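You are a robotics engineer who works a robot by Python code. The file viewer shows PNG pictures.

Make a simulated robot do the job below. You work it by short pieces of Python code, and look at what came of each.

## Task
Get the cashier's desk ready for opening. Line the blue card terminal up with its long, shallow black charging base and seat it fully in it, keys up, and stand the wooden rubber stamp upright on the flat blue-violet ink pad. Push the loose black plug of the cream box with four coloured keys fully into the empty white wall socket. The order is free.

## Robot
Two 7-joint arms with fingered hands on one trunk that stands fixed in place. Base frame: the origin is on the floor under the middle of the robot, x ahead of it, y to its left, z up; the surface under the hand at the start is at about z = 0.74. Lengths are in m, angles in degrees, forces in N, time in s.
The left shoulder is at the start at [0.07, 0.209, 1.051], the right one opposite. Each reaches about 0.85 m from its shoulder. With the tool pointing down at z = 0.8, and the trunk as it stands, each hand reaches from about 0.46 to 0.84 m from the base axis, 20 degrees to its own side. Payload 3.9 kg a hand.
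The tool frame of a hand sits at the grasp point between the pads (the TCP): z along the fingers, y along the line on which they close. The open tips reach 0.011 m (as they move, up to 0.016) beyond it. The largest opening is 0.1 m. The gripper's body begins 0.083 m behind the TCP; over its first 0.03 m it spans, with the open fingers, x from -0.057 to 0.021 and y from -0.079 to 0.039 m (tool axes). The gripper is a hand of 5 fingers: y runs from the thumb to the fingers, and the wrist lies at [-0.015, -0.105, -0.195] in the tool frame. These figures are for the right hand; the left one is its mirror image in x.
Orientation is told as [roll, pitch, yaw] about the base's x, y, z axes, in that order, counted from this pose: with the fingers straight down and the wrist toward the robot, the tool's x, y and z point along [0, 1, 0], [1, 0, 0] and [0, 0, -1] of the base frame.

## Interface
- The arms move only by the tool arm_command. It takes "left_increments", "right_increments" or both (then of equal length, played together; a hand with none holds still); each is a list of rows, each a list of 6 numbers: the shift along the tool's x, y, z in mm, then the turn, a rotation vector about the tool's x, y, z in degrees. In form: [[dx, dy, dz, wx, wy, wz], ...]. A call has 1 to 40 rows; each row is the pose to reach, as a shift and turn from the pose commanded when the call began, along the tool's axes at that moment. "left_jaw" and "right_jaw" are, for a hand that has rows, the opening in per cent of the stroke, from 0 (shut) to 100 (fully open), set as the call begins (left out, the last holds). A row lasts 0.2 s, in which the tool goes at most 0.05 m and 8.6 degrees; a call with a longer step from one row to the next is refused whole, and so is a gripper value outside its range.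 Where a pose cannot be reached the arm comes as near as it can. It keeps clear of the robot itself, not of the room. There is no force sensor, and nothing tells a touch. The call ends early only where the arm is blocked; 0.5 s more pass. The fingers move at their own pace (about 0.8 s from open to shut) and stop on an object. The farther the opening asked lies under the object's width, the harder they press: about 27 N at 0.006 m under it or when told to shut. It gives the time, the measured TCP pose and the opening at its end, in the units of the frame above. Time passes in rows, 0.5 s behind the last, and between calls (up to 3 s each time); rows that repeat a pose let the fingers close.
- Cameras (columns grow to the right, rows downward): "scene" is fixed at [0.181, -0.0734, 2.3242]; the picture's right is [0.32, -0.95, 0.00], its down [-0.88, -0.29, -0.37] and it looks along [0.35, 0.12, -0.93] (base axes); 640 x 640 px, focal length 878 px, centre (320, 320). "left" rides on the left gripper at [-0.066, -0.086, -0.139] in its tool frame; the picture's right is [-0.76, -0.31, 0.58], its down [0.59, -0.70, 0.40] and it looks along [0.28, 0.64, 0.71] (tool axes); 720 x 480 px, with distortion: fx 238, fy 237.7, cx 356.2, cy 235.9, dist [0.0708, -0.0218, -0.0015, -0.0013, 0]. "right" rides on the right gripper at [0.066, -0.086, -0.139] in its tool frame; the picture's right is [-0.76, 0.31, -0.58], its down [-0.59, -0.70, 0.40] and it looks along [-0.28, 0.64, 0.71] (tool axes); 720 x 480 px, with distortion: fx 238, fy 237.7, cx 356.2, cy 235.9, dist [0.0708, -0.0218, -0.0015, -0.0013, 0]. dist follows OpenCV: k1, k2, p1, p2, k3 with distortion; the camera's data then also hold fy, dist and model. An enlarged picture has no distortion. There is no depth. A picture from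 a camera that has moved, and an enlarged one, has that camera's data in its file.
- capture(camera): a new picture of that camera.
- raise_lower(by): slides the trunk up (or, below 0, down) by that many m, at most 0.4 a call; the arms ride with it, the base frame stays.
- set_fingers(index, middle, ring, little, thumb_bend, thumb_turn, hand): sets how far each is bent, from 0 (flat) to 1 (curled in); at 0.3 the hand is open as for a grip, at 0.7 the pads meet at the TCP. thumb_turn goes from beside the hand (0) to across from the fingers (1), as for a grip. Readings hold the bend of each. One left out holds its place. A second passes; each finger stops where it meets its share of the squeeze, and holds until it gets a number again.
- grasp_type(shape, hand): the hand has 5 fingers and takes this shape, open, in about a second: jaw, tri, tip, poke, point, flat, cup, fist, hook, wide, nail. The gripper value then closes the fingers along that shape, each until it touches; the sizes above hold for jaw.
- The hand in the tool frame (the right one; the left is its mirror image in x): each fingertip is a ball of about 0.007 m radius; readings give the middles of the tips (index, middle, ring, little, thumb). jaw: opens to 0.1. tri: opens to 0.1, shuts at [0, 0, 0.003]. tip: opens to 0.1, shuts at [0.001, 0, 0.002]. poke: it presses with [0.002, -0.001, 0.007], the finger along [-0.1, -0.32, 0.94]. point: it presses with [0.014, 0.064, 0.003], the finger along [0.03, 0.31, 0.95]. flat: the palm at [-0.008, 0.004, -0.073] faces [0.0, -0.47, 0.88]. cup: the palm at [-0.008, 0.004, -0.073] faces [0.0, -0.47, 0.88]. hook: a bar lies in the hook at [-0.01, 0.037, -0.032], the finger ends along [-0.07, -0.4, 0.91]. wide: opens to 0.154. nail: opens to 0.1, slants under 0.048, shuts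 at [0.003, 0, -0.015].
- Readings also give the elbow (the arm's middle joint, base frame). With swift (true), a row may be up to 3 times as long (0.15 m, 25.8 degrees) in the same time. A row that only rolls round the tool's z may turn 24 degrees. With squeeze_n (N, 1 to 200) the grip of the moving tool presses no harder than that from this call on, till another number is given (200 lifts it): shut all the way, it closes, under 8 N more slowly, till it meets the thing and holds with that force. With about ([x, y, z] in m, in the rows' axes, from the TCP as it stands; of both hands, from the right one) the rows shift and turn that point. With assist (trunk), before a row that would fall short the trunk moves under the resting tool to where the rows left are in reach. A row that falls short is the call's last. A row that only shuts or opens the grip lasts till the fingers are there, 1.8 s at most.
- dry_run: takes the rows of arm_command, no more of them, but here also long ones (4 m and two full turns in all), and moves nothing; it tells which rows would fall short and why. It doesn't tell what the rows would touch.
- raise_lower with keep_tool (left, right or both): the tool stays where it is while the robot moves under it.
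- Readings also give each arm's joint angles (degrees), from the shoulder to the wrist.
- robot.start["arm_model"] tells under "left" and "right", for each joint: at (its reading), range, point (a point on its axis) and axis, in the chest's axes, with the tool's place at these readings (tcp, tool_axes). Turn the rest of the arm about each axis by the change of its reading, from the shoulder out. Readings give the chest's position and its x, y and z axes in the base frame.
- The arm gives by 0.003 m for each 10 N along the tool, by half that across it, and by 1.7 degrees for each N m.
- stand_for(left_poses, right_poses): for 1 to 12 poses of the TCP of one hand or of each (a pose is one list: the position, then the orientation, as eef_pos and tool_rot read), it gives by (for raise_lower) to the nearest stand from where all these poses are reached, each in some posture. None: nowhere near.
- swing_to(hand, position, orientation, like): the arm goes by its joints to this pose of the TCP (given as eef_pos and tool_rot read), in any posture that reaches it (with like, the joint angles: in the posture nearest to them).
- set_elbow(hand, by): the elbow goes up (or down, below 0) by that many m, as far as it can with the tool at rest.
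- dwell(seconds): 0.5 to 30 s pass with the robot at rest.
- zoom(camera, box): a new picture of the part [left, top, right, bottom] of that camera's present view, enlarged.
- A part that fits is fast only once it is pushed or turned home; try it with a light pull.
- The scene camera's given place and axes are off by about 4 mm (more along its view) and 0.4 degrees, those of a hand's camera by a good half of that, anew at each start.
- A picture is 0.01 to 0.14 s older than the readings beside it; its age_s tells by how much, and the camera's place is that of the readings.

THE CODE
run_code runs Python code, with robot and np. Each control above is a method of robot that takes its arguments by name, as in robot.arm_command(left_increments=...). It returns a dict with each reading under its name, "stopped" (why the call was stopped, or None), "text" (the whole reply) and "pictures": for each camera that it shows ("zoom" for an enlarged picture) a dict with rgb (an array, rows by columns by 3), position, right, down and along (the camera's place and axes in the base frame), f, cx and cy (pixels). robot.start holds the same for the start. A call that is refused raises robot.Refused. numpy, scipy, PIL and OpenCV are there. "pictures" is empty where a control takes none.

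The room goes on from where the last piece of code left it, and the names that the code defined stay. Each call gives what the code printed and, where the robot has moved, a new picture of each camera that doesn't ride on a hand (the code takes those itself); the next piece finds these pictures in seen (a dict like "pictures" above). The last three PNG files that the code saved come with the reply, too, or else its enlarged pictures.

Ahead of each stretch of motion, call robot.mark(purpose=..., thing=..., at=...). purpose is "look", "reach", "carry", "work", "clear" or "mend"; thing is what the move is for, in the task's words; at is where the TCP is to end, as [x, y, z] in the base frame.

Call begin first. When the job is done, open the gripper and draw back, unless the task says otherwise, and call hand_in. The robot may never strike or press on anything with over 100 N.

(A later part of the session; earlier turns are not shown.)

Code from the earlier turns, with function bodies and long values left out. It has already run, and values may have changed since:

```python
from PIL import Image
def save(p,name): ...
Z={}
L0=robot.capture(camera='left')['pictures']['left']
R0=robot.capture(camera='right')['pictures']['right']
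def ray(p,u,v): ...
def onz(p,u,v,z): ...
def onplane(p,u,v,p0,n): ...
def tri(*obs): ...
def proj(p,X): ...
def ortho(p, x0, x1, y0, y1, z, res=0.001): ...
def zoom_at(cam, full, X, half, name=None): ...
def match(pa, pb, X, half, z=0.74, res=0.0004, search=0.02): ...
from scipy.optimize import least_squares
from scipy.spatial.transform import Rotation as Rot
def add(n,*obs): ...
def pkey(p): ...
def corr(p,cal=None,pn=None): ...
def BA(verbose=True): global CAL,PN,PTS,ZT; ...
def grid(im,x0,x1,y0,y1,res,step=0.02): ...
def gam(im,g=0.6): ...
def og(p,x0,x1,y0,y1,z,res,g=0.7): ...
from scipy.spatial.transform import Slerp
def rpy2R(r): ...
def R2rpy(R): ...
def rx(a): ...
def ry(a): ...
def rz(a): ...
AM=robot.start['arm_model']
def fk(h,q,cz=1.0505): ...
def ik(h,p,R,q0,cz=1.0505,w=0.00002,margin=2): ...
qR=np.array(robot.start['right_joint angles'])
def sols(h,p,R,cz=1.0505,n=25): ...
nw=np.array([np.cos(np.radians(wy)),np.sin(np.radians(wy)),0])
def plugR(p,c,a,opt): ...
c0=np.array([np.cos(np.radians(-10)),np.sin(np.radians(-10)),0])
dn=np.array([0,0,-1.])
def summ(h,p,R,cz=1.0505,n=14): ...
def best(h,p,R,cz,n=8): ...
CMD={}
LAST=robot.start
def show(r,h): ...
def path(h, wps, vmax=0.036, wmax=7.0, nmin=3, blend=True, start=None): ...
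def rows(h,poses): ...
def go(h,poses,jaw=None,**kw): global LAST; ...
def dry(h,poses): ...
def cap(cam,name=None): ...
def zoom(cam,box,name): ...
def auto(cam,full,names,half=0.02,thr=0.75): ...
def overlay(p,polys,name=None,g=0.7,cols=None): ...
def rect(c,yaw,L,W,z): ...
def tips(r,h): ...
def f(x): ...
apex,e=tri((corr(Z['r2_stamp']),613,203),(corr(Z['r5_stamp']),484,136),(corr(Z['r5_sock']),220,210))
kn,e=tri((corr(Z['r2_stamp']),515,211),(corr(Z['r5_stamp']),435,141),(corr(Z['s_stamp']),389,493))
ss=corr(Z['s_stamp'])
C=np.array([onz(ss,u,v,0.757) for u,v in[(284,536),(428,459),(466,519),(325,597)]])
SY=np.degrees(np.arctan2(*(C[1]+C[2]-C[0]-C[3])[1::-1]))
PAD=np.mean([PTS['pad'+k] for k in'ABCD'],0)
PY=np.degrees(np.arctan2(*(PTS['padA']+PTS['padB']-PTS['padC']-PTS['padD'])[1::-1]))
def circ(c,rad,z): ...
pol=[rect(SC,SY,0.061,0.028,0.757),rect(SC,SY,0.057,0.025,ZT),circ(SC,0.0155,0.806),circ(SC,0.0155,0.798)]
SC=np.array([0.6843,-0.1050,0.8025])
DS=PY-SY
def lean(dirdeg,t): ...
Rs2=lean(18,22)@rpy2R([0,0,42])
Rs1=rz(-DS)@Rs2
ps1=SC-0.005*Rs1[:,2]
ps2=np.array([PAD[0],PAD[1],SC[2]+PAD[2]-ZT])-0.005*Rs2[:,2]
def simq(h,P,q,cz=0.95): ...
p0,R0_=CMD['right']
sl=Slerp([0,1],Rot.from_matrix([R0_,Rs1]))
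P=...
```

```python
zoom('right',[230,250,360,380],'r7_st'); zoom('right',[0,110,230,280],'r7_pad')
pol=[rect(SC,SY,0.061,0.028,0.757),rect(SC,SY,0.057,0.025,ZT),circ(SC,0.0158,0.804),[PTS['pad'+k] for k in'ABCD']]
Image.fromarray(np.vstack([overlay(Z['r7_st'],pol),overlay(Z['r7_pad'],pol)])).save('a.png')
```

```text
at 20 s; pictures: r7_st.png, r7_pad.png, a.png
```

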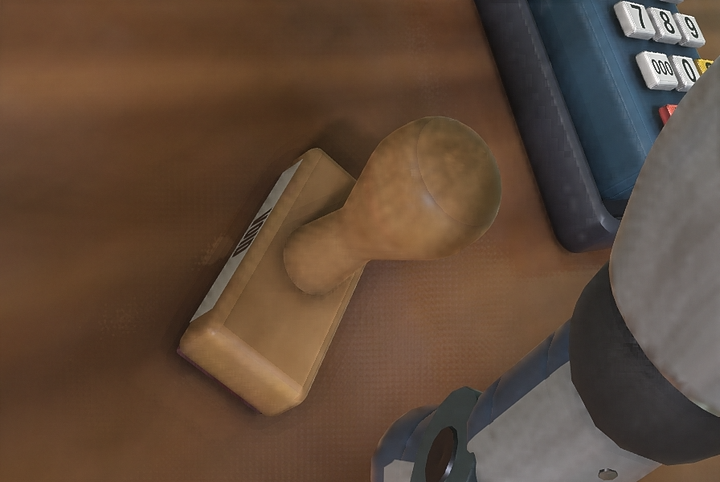

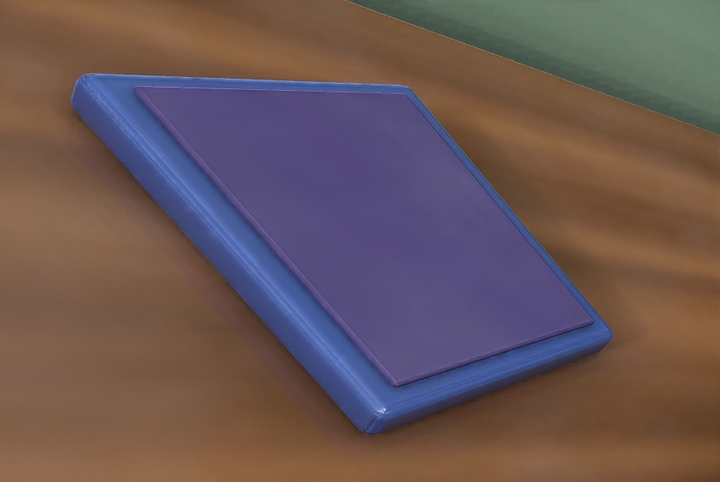

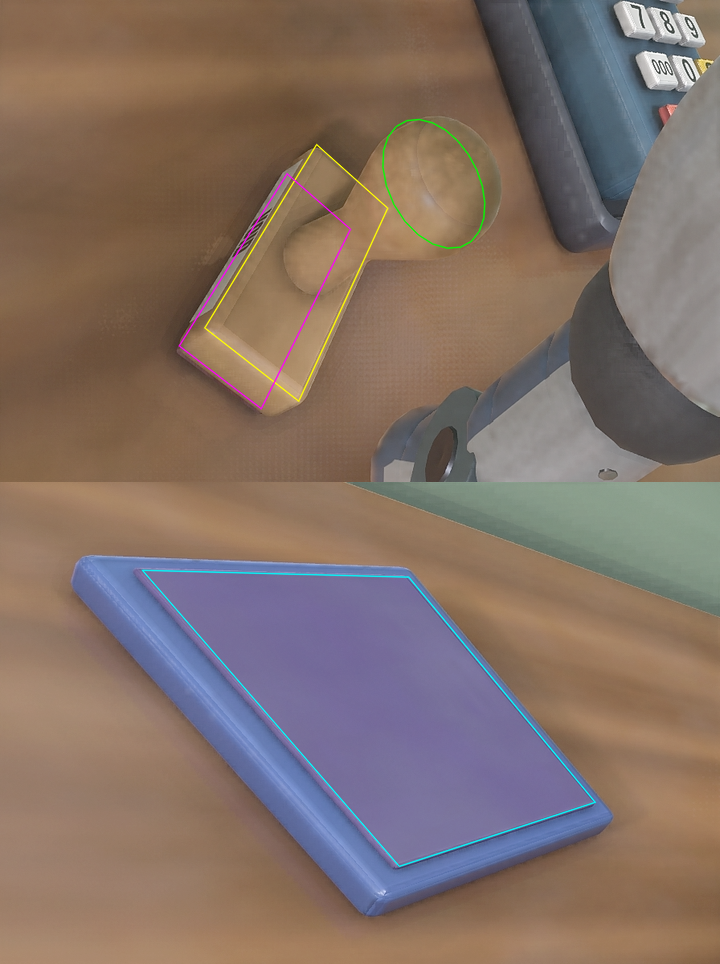

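```python
SC=np.array([0.6840,-0.1055,0.8025]); ps1=SC-0.005*Rs1[:,2]
robot.mark(purpose='reach',thing='wooden rubber stamp',at=list(map(float,ps1)))
r=go('right',path('right',[(ps1,Rs1)],vmax=0.018),jaw=60)
r=go('right',[(ps1,Rs1)],jaw=15,squeeze_n=14)
R8=cap('right','R8'); zoom('right',[260,180,440,360],'r8_a')
print(tips(r,'right')-SC)
```

```text
t 21.4 stopped None right [ 0.6844 -0.1045  0.8072] [-9.2, -20.1, -34.4] open 0.0582 | cmd [ 0.6831 -0.1039  0.8071] [ -9.3 -20.  -34.5]
   q [123.9, 1.7, 39.9, 75.9, 54.5, 87.1, -102.5] elbow [0.3239, -0.1975, 1.0919] chest [0.0003, 0.001, 0.9494]
   bend [0.48, 0.48, 0.94, 0.96, 0.46, 1.0] tips [[0.0086, 0.0348, 0.0045], [-0.0098, 0.0352, 0.0036], [-0.0238, -0.0166, -0.0431], [-0.0328, -0.016, -0.0502], [0.0007, -0.0346, 0.0033]]
t 22.9 stopped None right [ 0.6843 -0.1042  0.8072] [-9.2, -20.1, -34.4] open 0.0232 | cmd [ 0.6831 -0.1039  0.8071] [ -9.3 -20.  -34.5]
   q [123.9, 1.7, 39.9, 75.9, 54.5, 87.1, -102.5] elbow [0.3239, -0.1975, 1.0919] chest [0.0003, 0.001, 0.9494]
   bend [0.63, 0.64, 0.97, 1.0, 0.57, 1.0] tips [[0.0069, 0.0148, 0.0037], [-0.0098, 0.0164, 0.0027], [-0.0227, -0.0184, -0.0462], [-0.031, -0.017, -0.0554], [0.0006, -0.0227, 0.0018]]
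[[ 0.0166 -0.0023  0.0053]
 [ 0.0076 -0.016   0.0093]
 [-0.0364  0.0082  0.0446]
 [-0.0421  0.004   0.0549]
 [-0.0166  0.0132 -0.0049]]
at 23 s; pictures: scene, R8.png, r8_a.png
```

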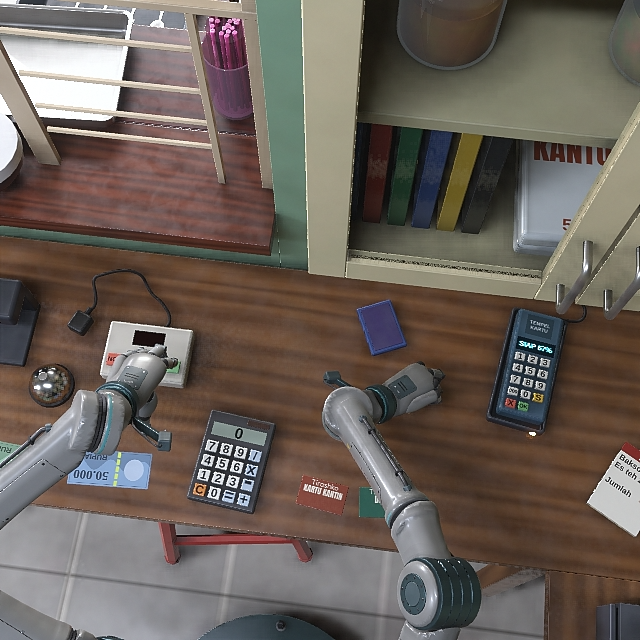

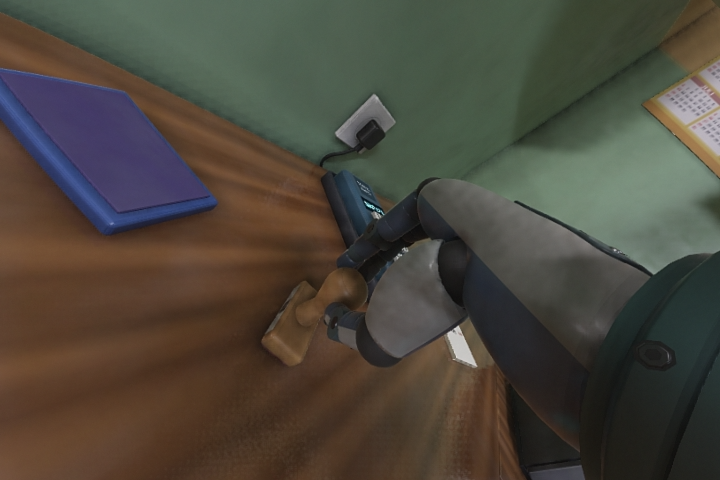

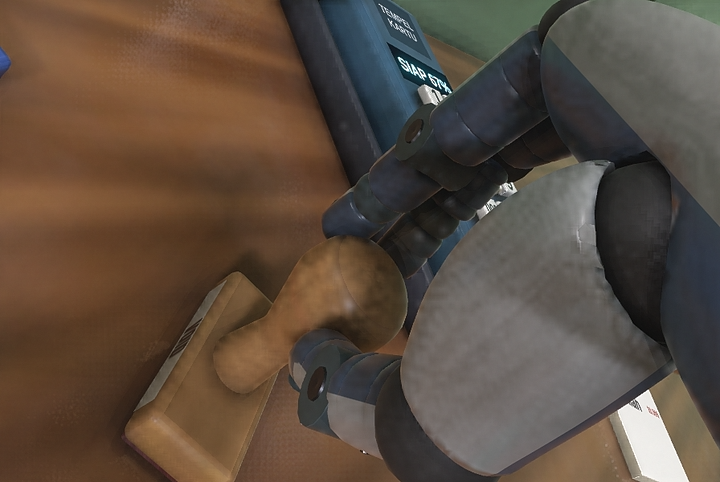

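```python
ps2=np.array([PAD[0],PAD[1],SC[2]+PAD[2]-ZT])-0.005*Rs2[:,2]
sl=Slerp([0,1],Rot.from_matrix([Rs1,Rs2]))
robot.mark(purpose='carry',thing='wooden rubber stamp',at=list(map(float,ps2)))
P=path('right',[(ps1+[0,0,0.03],Rs1),((ps1+ps2)/2+[0,0,0.045],sl(0.55).as_matrix()),(ps2+[-0.003,-0.003,0.028],sl(0.97).as_matrix()),(ps2+[0,0,0.015],Rs2)],vmax=0.028,wmax=7); print(len(P))
r=go('right',P)
R9=cap('right','R9'); zoom('right',[200,220,400,420],'r9_a')
pol=[rect(PAD,PY,0.061,0.028,0.757+0.028),rect(PAD,PY,0.057,0.025,ZT+0.028),circ(PAD,0.0158,0.804+0.028),[PTS['pad'+k] for k in'ABCD']]
overlay(Z['r9_a'],pol,'a.png')
```

```text
14
t 25.8 stopped None right [ 0.7784 -0.0102  0.8503] [-9.4, -20.1, 33.3] open 0.0221 | cmd [0.7942 0.0058 0.8351] [ -9.3 -20.   43.7]
   q [109.4, 15.6, 61.8, 57.9, 88.7, 30.4, -172.6] elbow [0.3439, -0.258, 1.0303] chest [0.0002, 0.0001, 0.9498]
   bend [0.64, 0.64, 1.0, 1.0, 0.57, 1.0] tips [[0.0083, 0.014, 0.0042], [-0.0098, 0.0164, 0.0027], [-0.0229, -0.0204, -0.0536], [-0.0318, -0.0165, -0.0613], [0.0004, -0.0229, 0.0028]]
time: 25.8
left_eef_pos: [0.4751, 0.2869, 1.0176]
left_tool_rot: [0.1, 0.1, 3.0]
left_opening: 0.0996
left_shape: jaw
left_bend: [0.3, 0.3, 0.3, 0.3, 0.3, 0.98]
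left_fingertips: [[-0.006, 0.0546, -0.0004], [0.011, 0.0567, 0.0041], [0.0284, 0.0582, -0.0001], [0.0422, 0.0536, -0.0206], [-0.0003, -0.0584, 0.0028]]
left_joint angles: [169.3, 67.8, 46.3, 110.1, 70.6, 99.6, -172.5]
left_elbow: [0.1149, 0.4702, 1.0708]
right_eef_pos: [0.7784, -0.0102, 0.8503]
right_tool_rot: [-9.4, -20.1, 33.3]
right_opening: 0.0221
right_shape: tri
right_bend: [0.64, 0.64, 1.0, 1.0, 0.57, 1.0]
right_fingertips: [[0.0083, 0.014, 0.0042], [-0.0098, 0.0164, 0.0027], [-0.0229, -0.0204, -0.0536], [-0.0318, -0.0165, -0.0613], [0.0004, -0.0229, 0.0028]]
right_joint angles: [109.4, 15.6, 61.8, 57.9, 88.7, 30.4, -172.6]
right_elbow: [0.3439, -0.258, 1.0303]
right hand out of reach, approached as far as the arm can: row 12 (row 12: joint 7 at its end (1 is at the shoulder); short by 0.009 m and 4.0 degrees)
right joints allow a turn about the tool's z of: [0.0, 0.0]
trunk travel left (down, up): [-0.592, 0.248]
chest position: [0.0002, 0.0001, 0.9498]
chest axes: [[1.0, 0.0, 0.0001], [0.0, 1.0, 0.0003], [-0.0001, -0.0003, 1.0]]
at 26 s; pictures: scene, R9.png, r9_a.png, a.png
```

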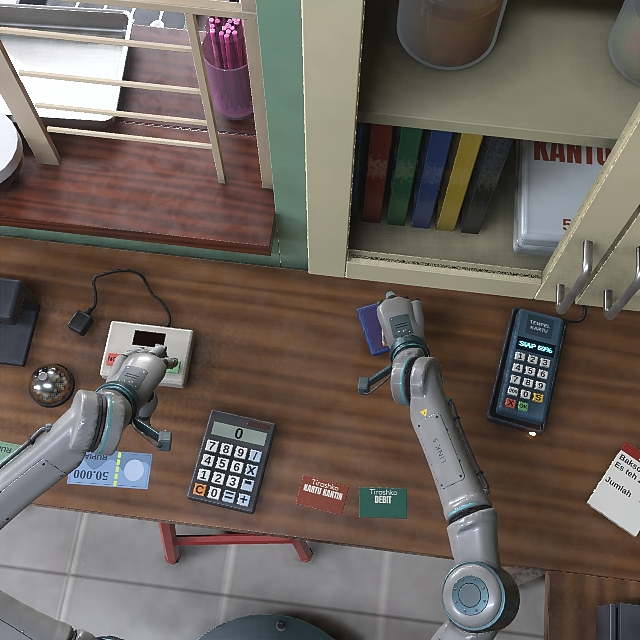

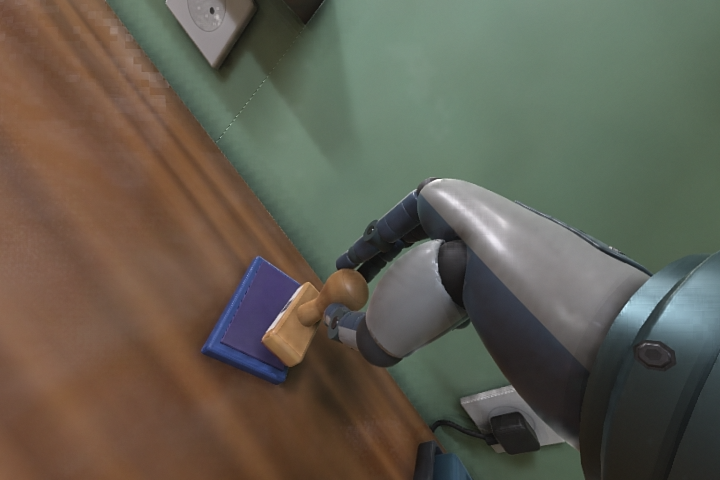

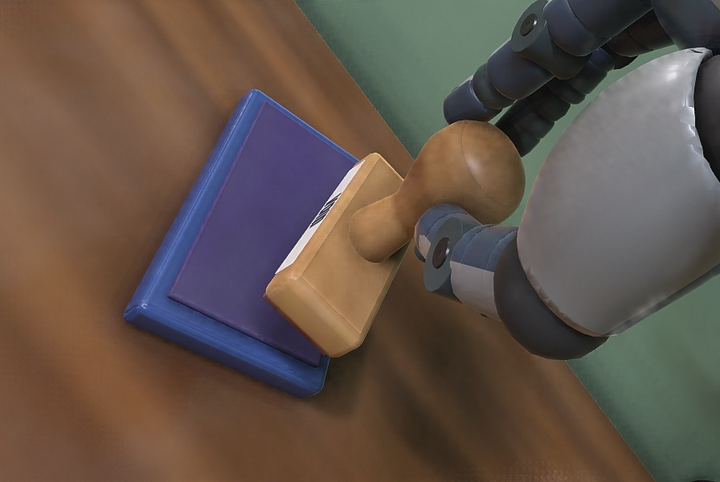

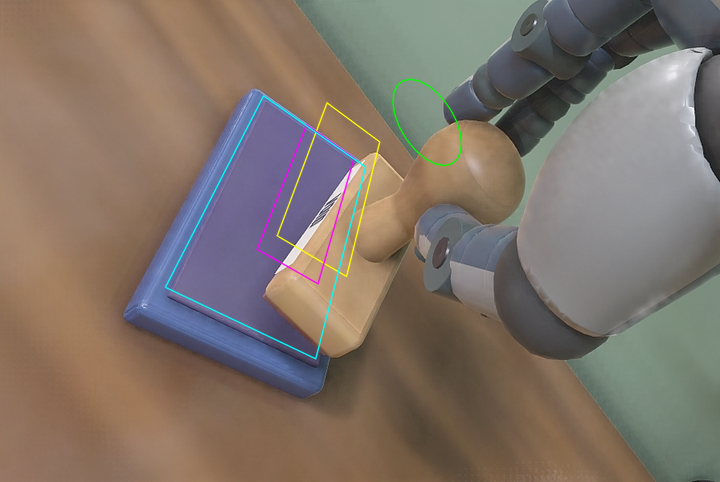

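```python
r0=robot.dry_run(right_increments=[[0,0,0,0,0,0]]); print(r0['text']); print(tips(LAST,'right'))
q=np.array(LAST['right_joint angles']); print(fk('right',q,0.9498)[0],R2rpy(fk('right',q,0.9498)[1]))
CMD['right']=[np.array(LAST['right_eef_pos']),rpy2R(LAST['right_tool_rot'])]
for d in(0,4,7,10):
    R=rz(-d)@Rs2; p=np.array([PAD[0],PAD[1],SC[2]+PAD[2]-ZT])-0.005*R[:,2]
    print(d,ik('right',p,R,q,0.95,w=0.00005,margin=0.1))
    dry('right',path('right',[(p+[0,0,0.015],R),(p,R)],vmax=0.012,wmax=3))
```

```text
every row is in reach
right fingertips at the last pose, as now bent (base frame): [[0.787, 0.005, 0.85], [0.796, -0.009, 0.854], [0.754, -0.042, 0.897], [0.758, -0.049, 0.906], [0.761, -0.021, 0.839]]
[[ 0.7868  0.0043  0.8499]
 [ 0.7971 -0.01    0.8549]
 [ 0.7537 -0.043   0.8965]
 [ 0.7583 -0.049   0.9063]
 [ 0.7613 -0.0215  0.8398]]
[ 0.7789 -0.0101  0.8507] [ -9.3765 -20.0889  33.3291]
0 (array([ 106.0541,   14.4628,   59.2621,   57.8386,   89.9125,   19.4506, -171.9   ]), np.float64(11.094620155224899), np.float64(6.880737067978538))
right hand would fall short: row 2, 3, 4, 5, 6, 7 (row 2: joint 7 at its end (1 is at the shoulder); short by 0.007 m and 3.0 degrees; another posture of the arm reaches the last pose; with assist the robot looks for a place from which the rows are in reach)
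right fingertips at the last pose, as now bent (base frame): [[0.8, 0.022, 0.819], [0.812, 0.011, 0.824], [0.776, -0.03, 0.866], [0.781, -0.036, 0.876], [0.779, -0.008, 0.809]]
4 (array([ 105.6665,   13.1068,   59.8826,   55.4489,   89.9019,   22.3972, -171.9   ]), np.float64(7.345988794020958), np.float64(4.410531703087165))
right hand would fall short: row 2, 3, 4, 5, 6 (row 2: joint 7 at its end (1 is at the shoulder); short by 0.01 m and 2.0 degrees; another posture of the arm reaches the last pose; with assist the robot looks for a place from which the rows are in reach)
right fingertips at the last pose, as now bent (base frame): [[0.801, 0.022, 0.82], [0.812, 0.01, 0.824], [0.773, -0.028, 0.866], [0.778, -0.034, 0.876], [0.778, -0.007, 0.809]]
7 (array([ 105.3823,   11.9046,   60.2424,   53.4245,   89.8765,   24.6955, -171.9   ]), np.float64(4.49220076482206), np.float64(2.6194564371871993))
right hand would fall short: row 2, 3, 4, 5, 6 (row 2: joint 7 at its end (1 is at the shoulder); short by 0.008 m and 1.0 degrees; another posture of the arm reaches the last pose; with assist the robot looks for a place from which the rows are in reach)
right fingertips at the last pose, as now bent (base frame): [[0.802, 0.022, 0.82], [0.812, 0.009, 0.824], [0.772, -0.027, 0.866], [0.776, -0.033, 0.876], [0.778, -0.006, 0.809]]
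10 (array([ 105.0686,   10.5246,   60.5551,   51.1521,   89.7674,   27.1169, -171.9   ]), np.float64(1.5961426198086723), np.float64(0.8966099989716353))
right hand would fall short: row 2, 3, 4, 5, 6 (row 2: joint 7 at its end (1 is at the shoulder); short by 0.006 m and 0.0 degrees; another posture of the arm reaches the last pose; with assist the robot looks for a place from which the rows are in reach)
right fingertips at the last pose, as now bent (base frame): [[0.802, 0.021, 0.82], [0.812, 0.008, 0.824], [0.77, -0.026, 0.866], [0.774, -0.032, 0.876], [0.777, -0.005, 0.809]]
at 26 s; pictures: scene
```

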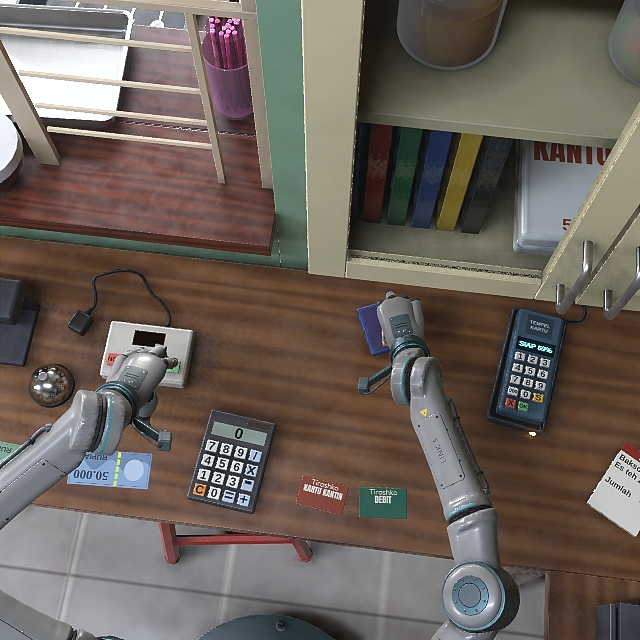

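```python
CMD['right']=[np.array([0.7786,-0.0100,0.8503]),rpy2R([-9.38,-20.09,33.3])]
Rs3=rz(-13.5)@Rs2; ps3=np.array([PAD[0]-0.002,PAD[1]-0.001,SC[2]+PAD[2]-ZT])-0.005*Rs3[:,2]
P=path('right',[(ps3+[0,0,0.014],Rs3),(ps3+[0,0,-0.001],Rs3)],vmax=0.010,wmax=2)
rr=dry('right',P)
if 'every row is in reach' in rr['text']:
    robot.mark(purpose='carry',thing='wooden rubber stamp',at=list(map(float,ps3)))
    r=go('right',P)
    R10=cap('right','R10'); zoom('right',[200,220,400,420],'r10_a')
    pol=[rect(PAD,PY-13.5,0.061,0.028,0.757+0.013),rect(PAD,PY-13.5,0.057,0.025,ZT+0.013),circ(PAD,0.0158,0.804+0.013),[PTS['pad'+k] for k in'ABCD']]
    overlay(Z['r10_a'],pol,'a.png')
```

```text
every row is in reach
right fingertips at the last pose, as now bent (base frame): [[0.801, 0.02, 0.819], [0.81, 0.006, 0.823], [0.766, -0.025, 0.865], [0.769, -0.032, 0.875], [0.774, -0.005, 0.808]]
t 27.5 stopped None right [0.7913 0.0048 0.8209] [-9.3, -20.2, 30.2] open 0.0225 | cmd [0.7921 0.0053 0.8191] [ -9.3 -20.   30.2]
   q [106.2, 9.9, 59.1, 52.1, 84.7, 28.7, -164.3] elbow [0.3529, -0.2352, 1.0154] chest [0.0002, 0.0004, 0.9498]
   bend [0.64, 0.63, 1.0, 1.0, 0.58, 1.0] tips [[0.0083, 0.014, 0.0042], [-0.0098, 0.0164, 0.0027], [-0.0226, -0.0195, -0.0549], [-0.0323, -0.0167, -0.0637], [-0.0014, -0.0234, 0.0019]]
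at 27 s; pictures: scene, R10.png, r10_a.png, a.png
```

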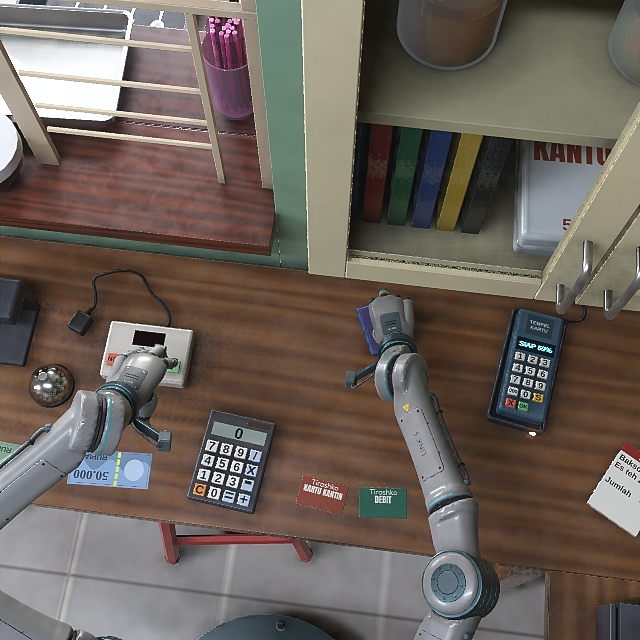

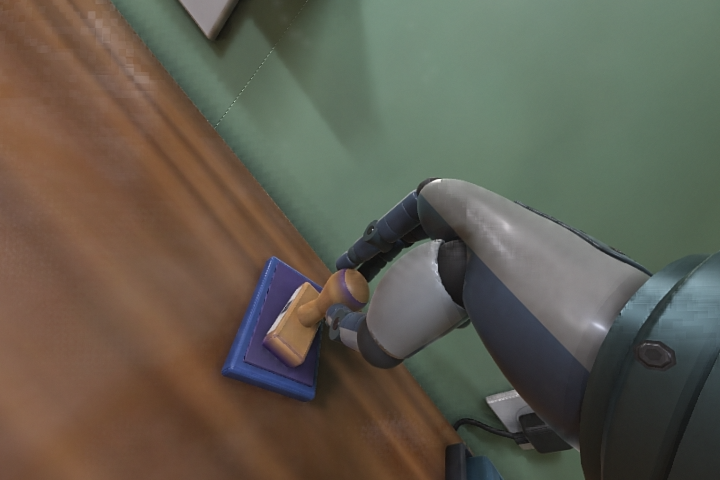

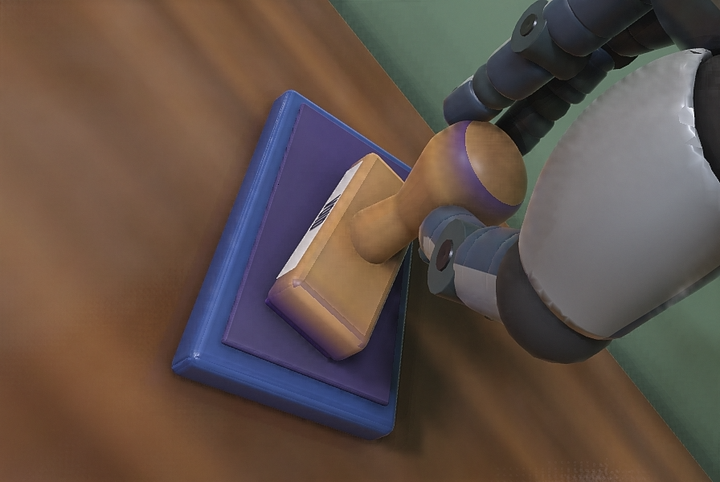

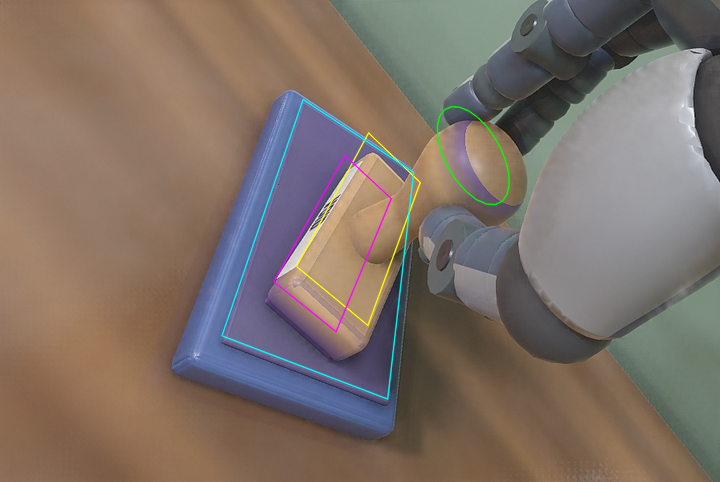

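```python
SOCK=(PTS['holeL']+PTS['holeR'])/2; print(SOCK)
def camat(h,p,R):
    s=1 if h=='right' else -1
    ref=R0 if h=='right' else L0
    pr,Rr,_=fk(h,AM[h]['at'])
    q=dict(ref); q['position']=p+R@(Rr.T@(ref['position']-pr))
    for k in('right','down','along'): q[k]=R@Rr.T@ref[k]
    return q
q=np.array(LAST['right_joint angles']); p0,R0_=CMD['right']
for pos,rpy in[([0.66,-0.12,0.93],[-9,-20,30]),([0.68,-0.14,0.92],[-9,-20,45]),([0.68,-0.16,0.92],[0,-25,45]),([0.68,-0.16,0.92],[10,-25,40]),([0.70,-0.18,0.92],[15,-20,40])]:
    pos=np.array(pos); R=rpy2R(rpy); c=camat('right',pos,R)
    print(pos,rpy,c['position'],proj(c,SOCK),ik('right',pos,R,q,0.95,w=0.00005))
# left
aU=10
def plugU(p,c,a): # pins p, cord c; tool z slanted away from the cord, cord on the index side
    z=np.cos(np.radians(a))*p-np.sin(np.radians(a))*c
    x=-(np.cos(np.radians(a))*c+np.sin(np.radians(a))*p)
    return np.stack([x,np.cross(z,x),z],1)
Rl1=plugU(dn,c0,aU); Rl2=plugU(nw,-dn,aU); print(R2rpy(Rl1),R2rpy(Rl2))
pl1=np.array([0.612,0.549,0.778])
PL=path('left',[(pl1+[-0.02,-0.04,0.13],Slerp([0,1],Rot.from_matrix([CMD['left'][1],Rl1]))(0.85).as_matrix()),(pl1+[0,0,0.07],Rl1)]); 
ql=simq('left',PL,np.array(LAST['left_joint angles']))
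P2=path('left',[(pl1,Rl1),(pl1+[0,0,0.06],Rl1),(SOCK-0.08*nw+[0,0,0.02],Rl2),(SOCK-0.012*nw,Rl2)],start=PL[-1])
simq('left',P2,ql)
```

```text
[0.8413 0.3262 0.8419]
[ 0.66 -0.12  0.93] [-9, -20, 30] [ 0.5095 -0.1058  1.0192] [[206.184   37.5759]] (array([ 133.7551,   45.0501,   54.8296,   97.7172,   76.591 ,   39.1323, -161.0686]), np.float64(0.05762821858877941), np.float64(0.016630156926578737))
[ 0.68 -0.14  0.92] [-9, -20, 45] [ 0.5309 -0.1653  1.0092] [[265.2144  78.5628]] (array([ 137.3313,   44.6648,   44.0202,   97.2755,   89.8844,   21.1311, -170.    ]), np.float64(12.025772037407961), np.float64(9.37463450814722))
[ 0.68 -0.16  0.92] [0, -25, 45] [ 0.5368 -0.2088  1.0091] [[260.3824 116.5049]] (array([ 131.3785,   53.2769,   50.4685,   98.8628,   89.924 ,   18.8184, -170.    ]), np.float64(18.253267352731203), np.float64(14.263704353179637))
[ 0.68 -0.16  0.92] [10, -25, 40] [ 0.5461 -0.2178  1.0177] [[254.9779 134.2069]] (array([ 120.8292,   57.1067,   63.9479,   97.292 ,   89.9739,   25.669 , -170.    ]), np.float64(20.554845814977202), np.float64(15.883314326904841))
[ 0.7  -0.18  0.92] [15, -20, 40] [ 0.5806 -0.2427  1.0324] [[256.8674 125.6666]] (array([ 117.119 ,   55.7753,   68.3912,   92.3085,   89.9942,   31.4474, -170.    ]), np.float64(28.826671415464123), np.float64(22.004076571465635))
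[10.  0. 80.] [-80.    0.  101.4]
[0.479 0.294 1.015] [ 168.   68.   47.  111.   68.  100. -170.] 2.6 1.1
[0.489 0.312 1.005] [ 168.   68.   45.  109.   65.  101. -169.] 0.0 0.0
[0.502 0.337 0.993] [ 166.   67.   42.  106.   61.  102. -165.] 0.0 0.0
[0.515 0.361 0.981] [ 165.   65.   40.  104.   58.  102. -161.] 0.0 0.0
[0.527 0.386 0.969] [ 162.   63.   39.  100.   56.  103. -157.] 0.0 0.0
[0.54  0.41  0.957] [ 159.   60.   37.   96.   54.  103. -153.] 0.0 0.0
[0.553 0.435 0.945] [ 155.   58.   36.   90.   53.  103. -149.] 0.0 0.0
[0.566 0.46  0.932] [ 150.   54.   36.   84.   53.  103. -146.] 0.0 0.0
[0.579 0.484 0.92 ] [ 144.   51.   36.   76.   53.  104. -143.] 0.0 0.0
[0.591 0.508 0.904] [ 138.   47.   36.   66.   54.  104. -141.] 0.1 0.0
[0.602 0.529 0.878] [ 130.   44.   37.   58.   55.  103. -139.] 0.1 0.0
[0.609 0.544 0.856] [ 124.   42.   37.   50.   57.  102. -138.] 0.1 0.0
[0.612 0.549 0.848] [ 121.   41.   38.   47.   58.  102. -138.] 0.0 0.0
[0.612 0.549 0.839] [ 120.   41.   38.   47.   58.  101. -137.] 0.0 0.0
[0.612 0.549 0.813] [ 118.   42.   39.   49.   57.   99. -133.] 0.0 0.0
[0.612 0.549 0.795] [ 117.   43.   39.   50.   57.   97. -131.] 0.0 0.0
[0.612 0.549 0.814] [ 118.   42.   39.   49.   57.   99. -133.] 0.0 0.0
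[0.617 0.541 0.835] [ 121.   42.   39.   50.   57.  100. -132.] 0.0 0.0
[0.627 0.525 0.84 ] [ 124.   45.   40.   58.   54.   98. -122.] 0.1 0.0
[0.638 0.507 0.842] [ 126.   47.   42.   65.   51.   95. -112.] 0.1 0.0
[0.65  0.489 0.844] [ 127.   49.   43.   70.   48.   93. -101.] 0.0 0.0
[0.661 0.471 0.846] [127.  50.  45.  75.  44.  91. -91.] 0.0 0.0
[0.672 0.454 0.848] [126.  50.  46.  79.  40.  89. -81.] 0.0 0.0
[0.684 0.436 0.849] [125.  50.  47.  82.  35.  88. -71.] 0.0 0.0
[0.695 0.418 0.851] [124.  49.  48.  85.  30.  88. -61.] 0.0 0.0
[0.706 0.4   0.853] [122.  48.  48.  86.  25.  88. -51.] 0.0 0.0
[0.718 0.382 0.855] [119.  45.  49.  87.  19.  89. -42.] 0.0 0.0
[0.729 0.364 0.856] [117.  42.  49.  86.  14.  90. -33.] 0.0 0.0
[0.74  0.346 0.858] [114.  38.  49.  84.   9.  93. -25.] 0.0 0.0
[0.752 0.328 0.86 ] [111.  34.  49.  81.   4.  95. -18.] 0.0 0.0
[0.768 0.316 0.859] [107.  29.  49.  75.   1.  97. -11.] 0.0 0.0
[0.796 0.317 0.852] [102.  25.  52.  64.   3.  91. -11.] 0.1 0.0
[0.821 0.322 0.844] [ 98.  21.  54.  52.   5.  85. -11.] 0.1 0.0
[0.83  0.324 0.842] [ 96.  19.  55.  47.   5.  82. -12.] 0.0 0.0
at 27 s; pictures: none, as the robot has not moved
```

```python
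pr=np.array([0.67,-0.12,0.93]); Rr=rpy2R([-9,-20,28])
robot.mark(purpose='clear',thing='wooden rubber stamp',at=list(map(float,pr)))
r=go('right',[(p0,R0_)],jaw=62)
if r['right_opening']>0.05:
    P=path('right',[(p0-0.06*R0_[:,2]+[0,0,0.01],rz(-2)@R0_),(pr,Rr)])
    rr=dry('right',P)
    r=go('right',P)
    robot.mark(purpose='reach',thing='loose black plug',at=list(map(float,pl1)))
    r=robot.grasp_type(shape='tri',hand='left')
    PL=path('left',[(pl1+[-0.02,-0.04,0.13],Slerp([0,1],Rot.from_matrix([CMD['left'][1],Rl1]))(0.85).as_matrix()),(pl1+[0,0,0.07],Rl1)])
    rr=dry('left',PL)
    if 'every row is in reach' in rr['text']: r=go('left',PL,jaw=65)
    L2=cap('left','L2'); R11=cap('right','R11')
```

```text
t 29.0 stopped None right [0.7907 0.0053 0.8185] [-9.3, -20.0, 30.2] open 0.0638 | cmd [0.7921 0.0053 0.8191] [ -9.3 -20.   30.2]
   q [106.2, 9.9, 59.0, 52.3, 84.6, 28.6, -164.2] elbow [0.3506, -0.2319, 1.0155] chest [0.0003, 0.0004, 0.9498]
   bend [0.44, 0.45, 0.94, 0.96, 0.45, 1.0] tips [[0.0093, 0.0387, 0.0039], [-0.0078, 0.0384, 0.0043], [-0.0226, -0.0166, -0.042], [-0.0345, -0.0153, -0.0492], [0.0001, -0.0391, 0.0029]]
every row is in reach
right fingertips at the last pose, as now bent (base frame): [[0.7, -0.094, 0.938], [0.706, -0.11, 0.94], [0.65, -0.148, 0.966], [0.653, -0.158, 0.975], [0.639, -0.137, 0.913]]
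t 31.2 stopped None right [ 0.6714 -0.1209  0.9289] [-8.9, -20.2, 28.0] open 0.0637 | cmd [ 0.67 -0.12  0.93] [ -9. -20.  28.]
   q [136.5, 41.4, 49.8, 95.8, 78.7, 36.0, -157.3] elbow [0.2443, -0.3816, 1.1021] chest [0.0003, 0.0004, 0.9502]
   bend [0.44, 0.45, 0.94, 0.95, 0.45, 0.99] tips [[0.0093, 0.0387, 0.0039], [-0.0078, 0.0384, 0.0043], [-0.0227, -0.0165, -0.0411], [-0.0341, -0.0157, -0.0478], [0.0001, -0.0391, 0.0029]]
every row is in reach
left fingertips at the last pose, as now bent (base frame): [[0.63, 0.602, 0.847], [0.613, 0.607, 0.846], [0.592, 0.536, 0.89], [0.583, 0.541, 0.894], [0.601, 0.492, 0.845]]
t 35.2 stopped None left [0.6118 0.5488 0.8475] [10.2, 0.0, 80.2] open 0.0653 | cmd [0.612 0.549 0.848] [10.  0. 80.]
   q [118.8, 42.0, 43.8, 46.2, 51.6, 104.8, -139.4] elbow [0.2807, 0.3871, 1.0437] chest [0.001, -0.0004, 0.95]
   bend [0.45, 0.44, 0.94, 0.96, 0.43, 1.0] tips [[-0.0084, 0.0403, 0.0044], [0.0089, 0.0403, 0.0039], [0.0242, -0.0167, -0.0406], [0.0343, -0.0163, -0.0487], [0.0001, -0.0403, 0.0025]]
at 35 s; pictures: scene, L2.png, R11.png
```

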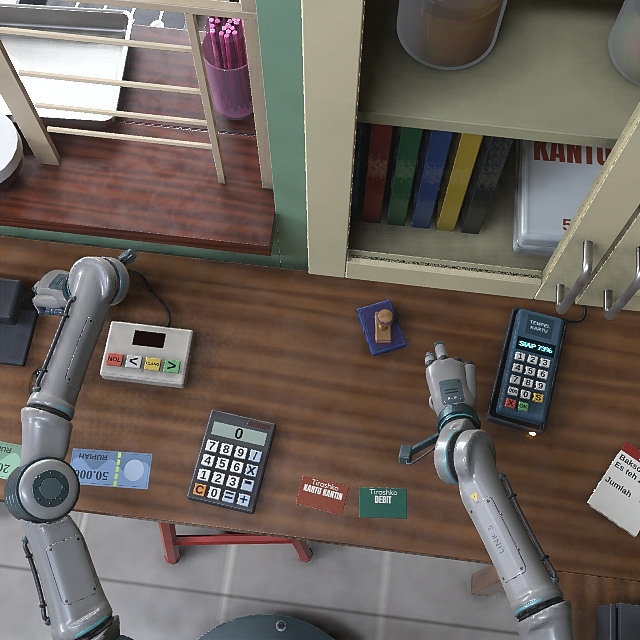

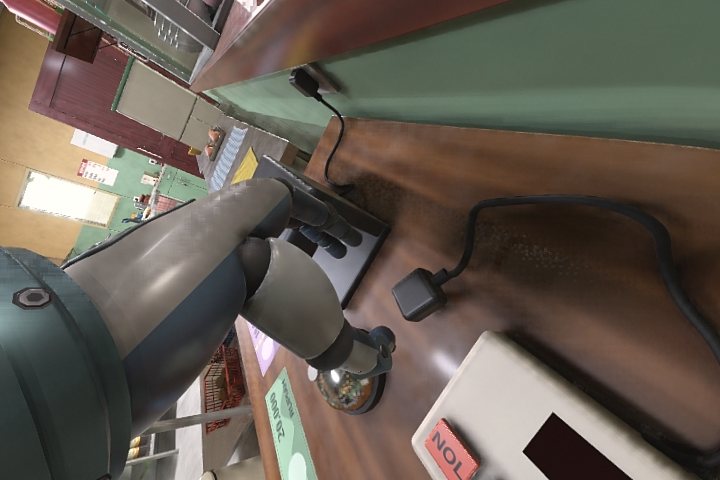

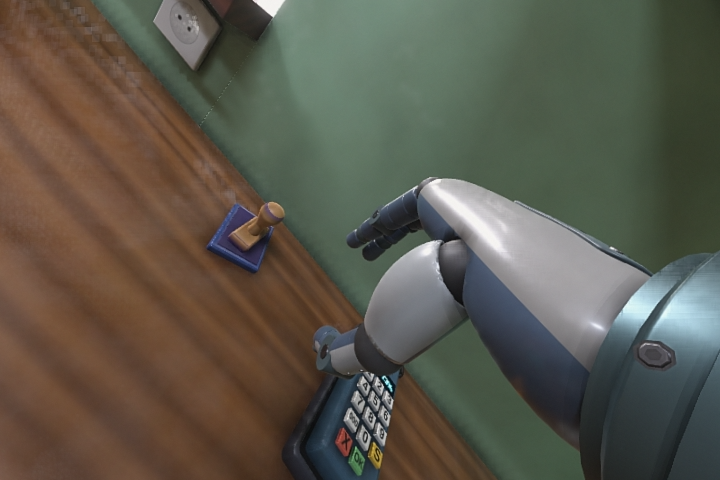

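```python
zoom('left',[370,245,480,335],'l2_plug')
zoom('right',[145,0,245,80],'r11_sock')
zoom('scene',[340,285,430,375],'s11_stamp')
Image.fromarray(gam(Z['l2_plug']['rgb'],0.55)).save('a.png')
```

```text
at 35 s; pictures: r11_sock.png, s11_stamp.png, a.png
```

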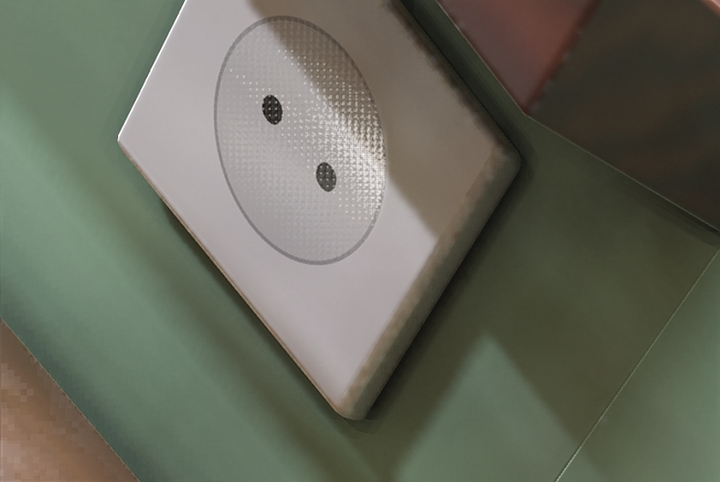

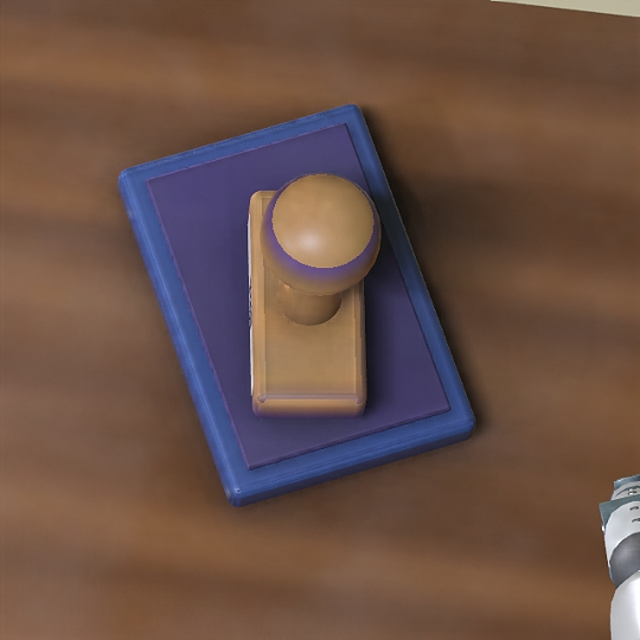

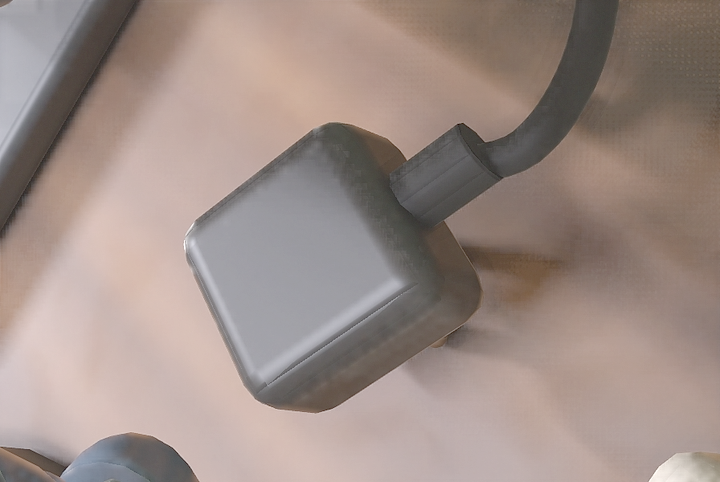

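```python
def ray_box_sd(o,d,c,R,half,rad):
    ol=R.T@(o-c); dl=R.T@d; t0=-ol@dl
    t=t0+np.linspace(-0.035,0.035,281)
    P=ol+t[:,None]*dl; q=np.abs(P)-(half-rad)
    sd=np.linalg.norm(np.maximum(q,0),axis=1)+np.minimum(q.max(1),0)-rad
    return sd.min()
sil_l=[(188,232),(230,197),(280,155),(318,126),(350,125),(385,139),(460,248),(481,290),(470,315),(420,352),(370,384),(328,410),(295,410),(262,402),(235,365),(205,305),(186,255)]
sil_s=[(275,176),(255,186),(215,240),(175,295),(145,345),(150,368),(185,410),(250,446),(315,476),(340,470),(385,410),(430,352),(453,310),(448,292),(425,255),(320,194)]
lp=corr(Z['l2_plug']); sp=corr(Z['s_plug2'])
rays=[(*ray(lp,u,v),1.0) for u,v in sil_l]+[(*ray(sp,u,v),0.7) for u,v in sil_s]
def f(x):
    R=Rot.from_euler('xyz',x[3:6],degrees=True).as_matrix()
    r=[w*ray_box_sd(o,d,x[:3],R,x[6:9],x[9])/0.0003 for o,d,w in rays]
    return np.array(r+[x[3]/3,x[4]/3,(x[9]-0.004)/0.001])
s=least_squares(f,[0.613,0.55,0.773,0,0,-10,0.0185,0.016,0.011,0.004],x_scale=[.001]*3+[1]*3+[.001]*4); print(s.x,s.fun.round(1))
PX=s.x
print('pin tip',tri((lp,441,342),(sp,397,415)),onz(lp,441,342,ZT+0.002))
print('relief end',tri((lp,480,152),(sp,416,158)))
```

```text
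[ 0.6117  0.5494  0.773  -1.0806  0.4785 -9.9709  0.0197  0.0177  0.0116  0.0055] [-0.8 -1.5 -0.4 -0.5  0.2  0.6  0.9  1.1  0.5  1.7  1.2  0.7  0.9 -0.1  0.1  1.5 -0.5  0.8  0.6  0.9  1.2  0.6 -0.2 -0.2  0.2 -1.1 -2.2 -2.1 -0.6 -1.5 -2.2
 -1.5 -0.1 -0.4  0.2  1.5]
pin tip (array([0.6103, 0.5382, 0.7454]), [0.9, 0.9]) [0.6103 0.5372 0.7453]
relief end (array([0.645 , 0.5435, 0.7738]), [0.3, 0.3])
at 35 s; pictures: none, as the robot has not moved
```

```python
PC=np.array([0.6117,0.5492,0.773])
pl1=PC+[0,0,0.0015]-0.0035*Rl1[:,2]; print(pl1)
robot.mark(purpose='reach',thing='loose black plug',at=list(map(float,pl1)))
r=go('left',path('left',[(pl1+[0,0,0.03],Rl1),(pl1,Rl1)],vmax=0.02),jaw=54)
L3=cap('left','L3'); zoom('left',[300,200,460,360],'l3_plug')
print((tips(r,'left')-PC)@rz(-10))
```

```text
[0.6123 0.5491 0.7779]
t 36.7 stopped None left [0.6113 0.5496 0.7776] [10.2, 0.0, 80.2] open 0.0552 | cmd [0.6123 0.5491 0.7779] [10.  0. 80.]
   q [112.9, 44.8, 45.1, 50.6, 51.9, 98.4, -130.3] elbow [0.283, 0.4004, 1.0173] chest [0.0009, -0.0003, 0.95]
   bend [0.49, 0.48, 0.93, 0.95, 0.47, 1.0] tips [[-0.0073, 0.0324, 0.005], [0.009, 0.034, 0.0031], [0.0244, -0.0166, -0.0411], [0.0343, -0.0163, -0.0487], [-0.0001, -0.0344, 0.002]]
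[[ 0.0057  0.0327 -0.0016]
 [-0.01    0.0343  0.0031]
 [-0.0171 -0.0163  0.0494]
 [-0.0255 -0.0161  0.0586]
 [-0.0006 -0.0341  0.0026]]
at 37 s; pictures: scene, L3.png, l3_plug.png
```

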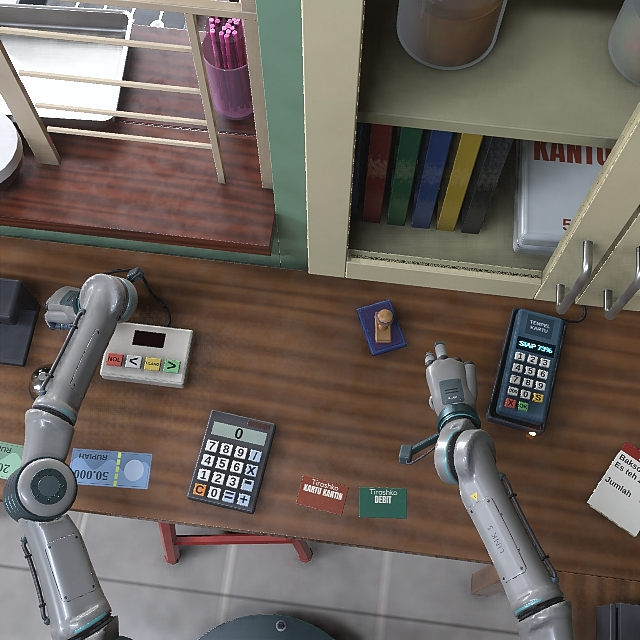

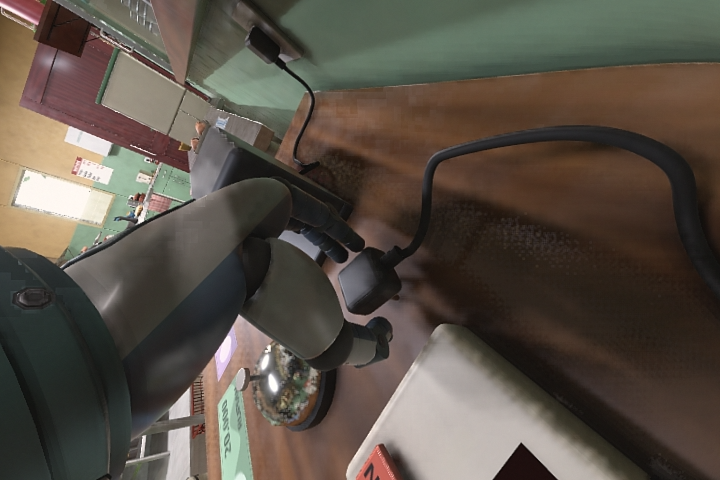

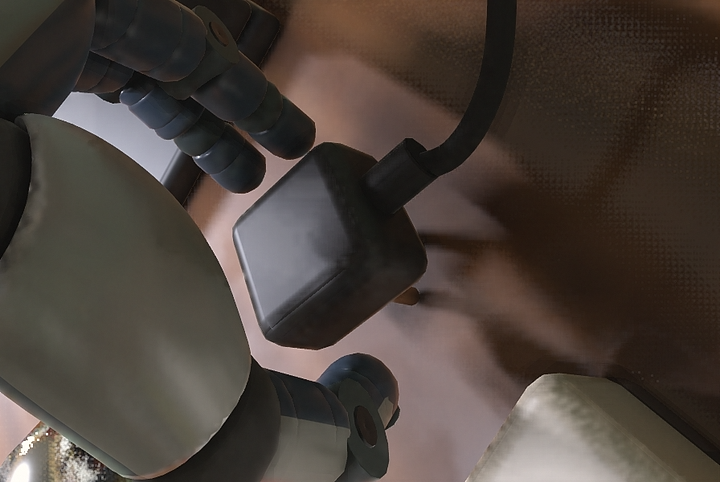

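```python
sil3=[(233,229),(260,200),(290,173),(322,143),(345,146),(372,157),(410,217),(427,254),(422,277),(395,300),(360,324),(322,348),(295,347),(268,341),(252,303),(240,262)]
l3=corr(Z['l3_plug'])
rays=[(*ray(lp,u,v),1.0) for u,v in sil_l]+[(*ray(sp,u,v),0.4) for u,v in sil_s]+[(*ray(l3,u,v),1.0) for u,v in sil3]
s=least_squares(f,PX,x_scale=[.001]*3+[1]*3+[.001]*4); print(s.x,s.fun.round(1)); PX=s.x
print('pin tip',onz(l3,414,296,ZT+0.002))
r=go('left',[(pl1,Rl1)],jaw=0,squeeze_n=200)
L4=cap('left','L4'); zoom('left',[300,200,460,360],'l4_plug')
print((tips(r,'left')-PC)@rz(-10))
```

```text
[  0.6118   0.5498   0.7716  -0.2782  -0.3483 -10.4556   0.02     0.0177   0.0119   0.0054] [-0.4 -1.3 -0.1 -0.5 -1.3 -1.7 -1.9 -1.5 -0.1  1.6  1.2  1.3  2.   0.7  1.1  2.4  0.4  0.2  0.3  0.5  0.7  0.1 -0.6 -0.6 -0.6 -1.6 -1.8 -1.5 -0.7 -1.2 -1.3
 -0.8 -0.2  0.1  0.3 -0.4  1.6  1.9  1.5  2.1  1.2 -0.   0.9 -0.7 -2.  -1.  -1.  -1.  -1.2 -0.1 -0.1  1.4]
pin tip [0.6123 0.5384 0.7453]
t 38.4 stopped None left [0.6104 0.5485 0.7778] [10.2, -0.1, 80.2] open 0.0303 | cmd [0.6123 0.5491 0.7779] [10.  0. 80.]
   q [112.9, 44.8, 45.1, 50.6, 51.9, 98.4, -130.4] elbow [0.2786, 0.3953, 1.0192] chest [0.0009, -0.0005, 0.95]
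   bend [0.59, 0.59, 0.95, 0.97, 0.56, 1.0] tips [[-0.0084, 0.0205, 0.0037], [0.0099, 0.0195, 0.0033], [0.0229, -0.0171, -0.043], [0.0329, -0.0157, -0.0512], [-0.0001, -0.025, 0.0032]]
[[ 0.0064  0.0196 -0.0003]
 [-0.0116  0.0186  0.0033]
 [-0.016  -0.0181  0.0511]
 [-0.0244 -0.0168  0.061 ]
 [-0.0015 -0.0259  0.0016]]
at 38 s; pictures: scene, L4.png, l4_plug.png
```

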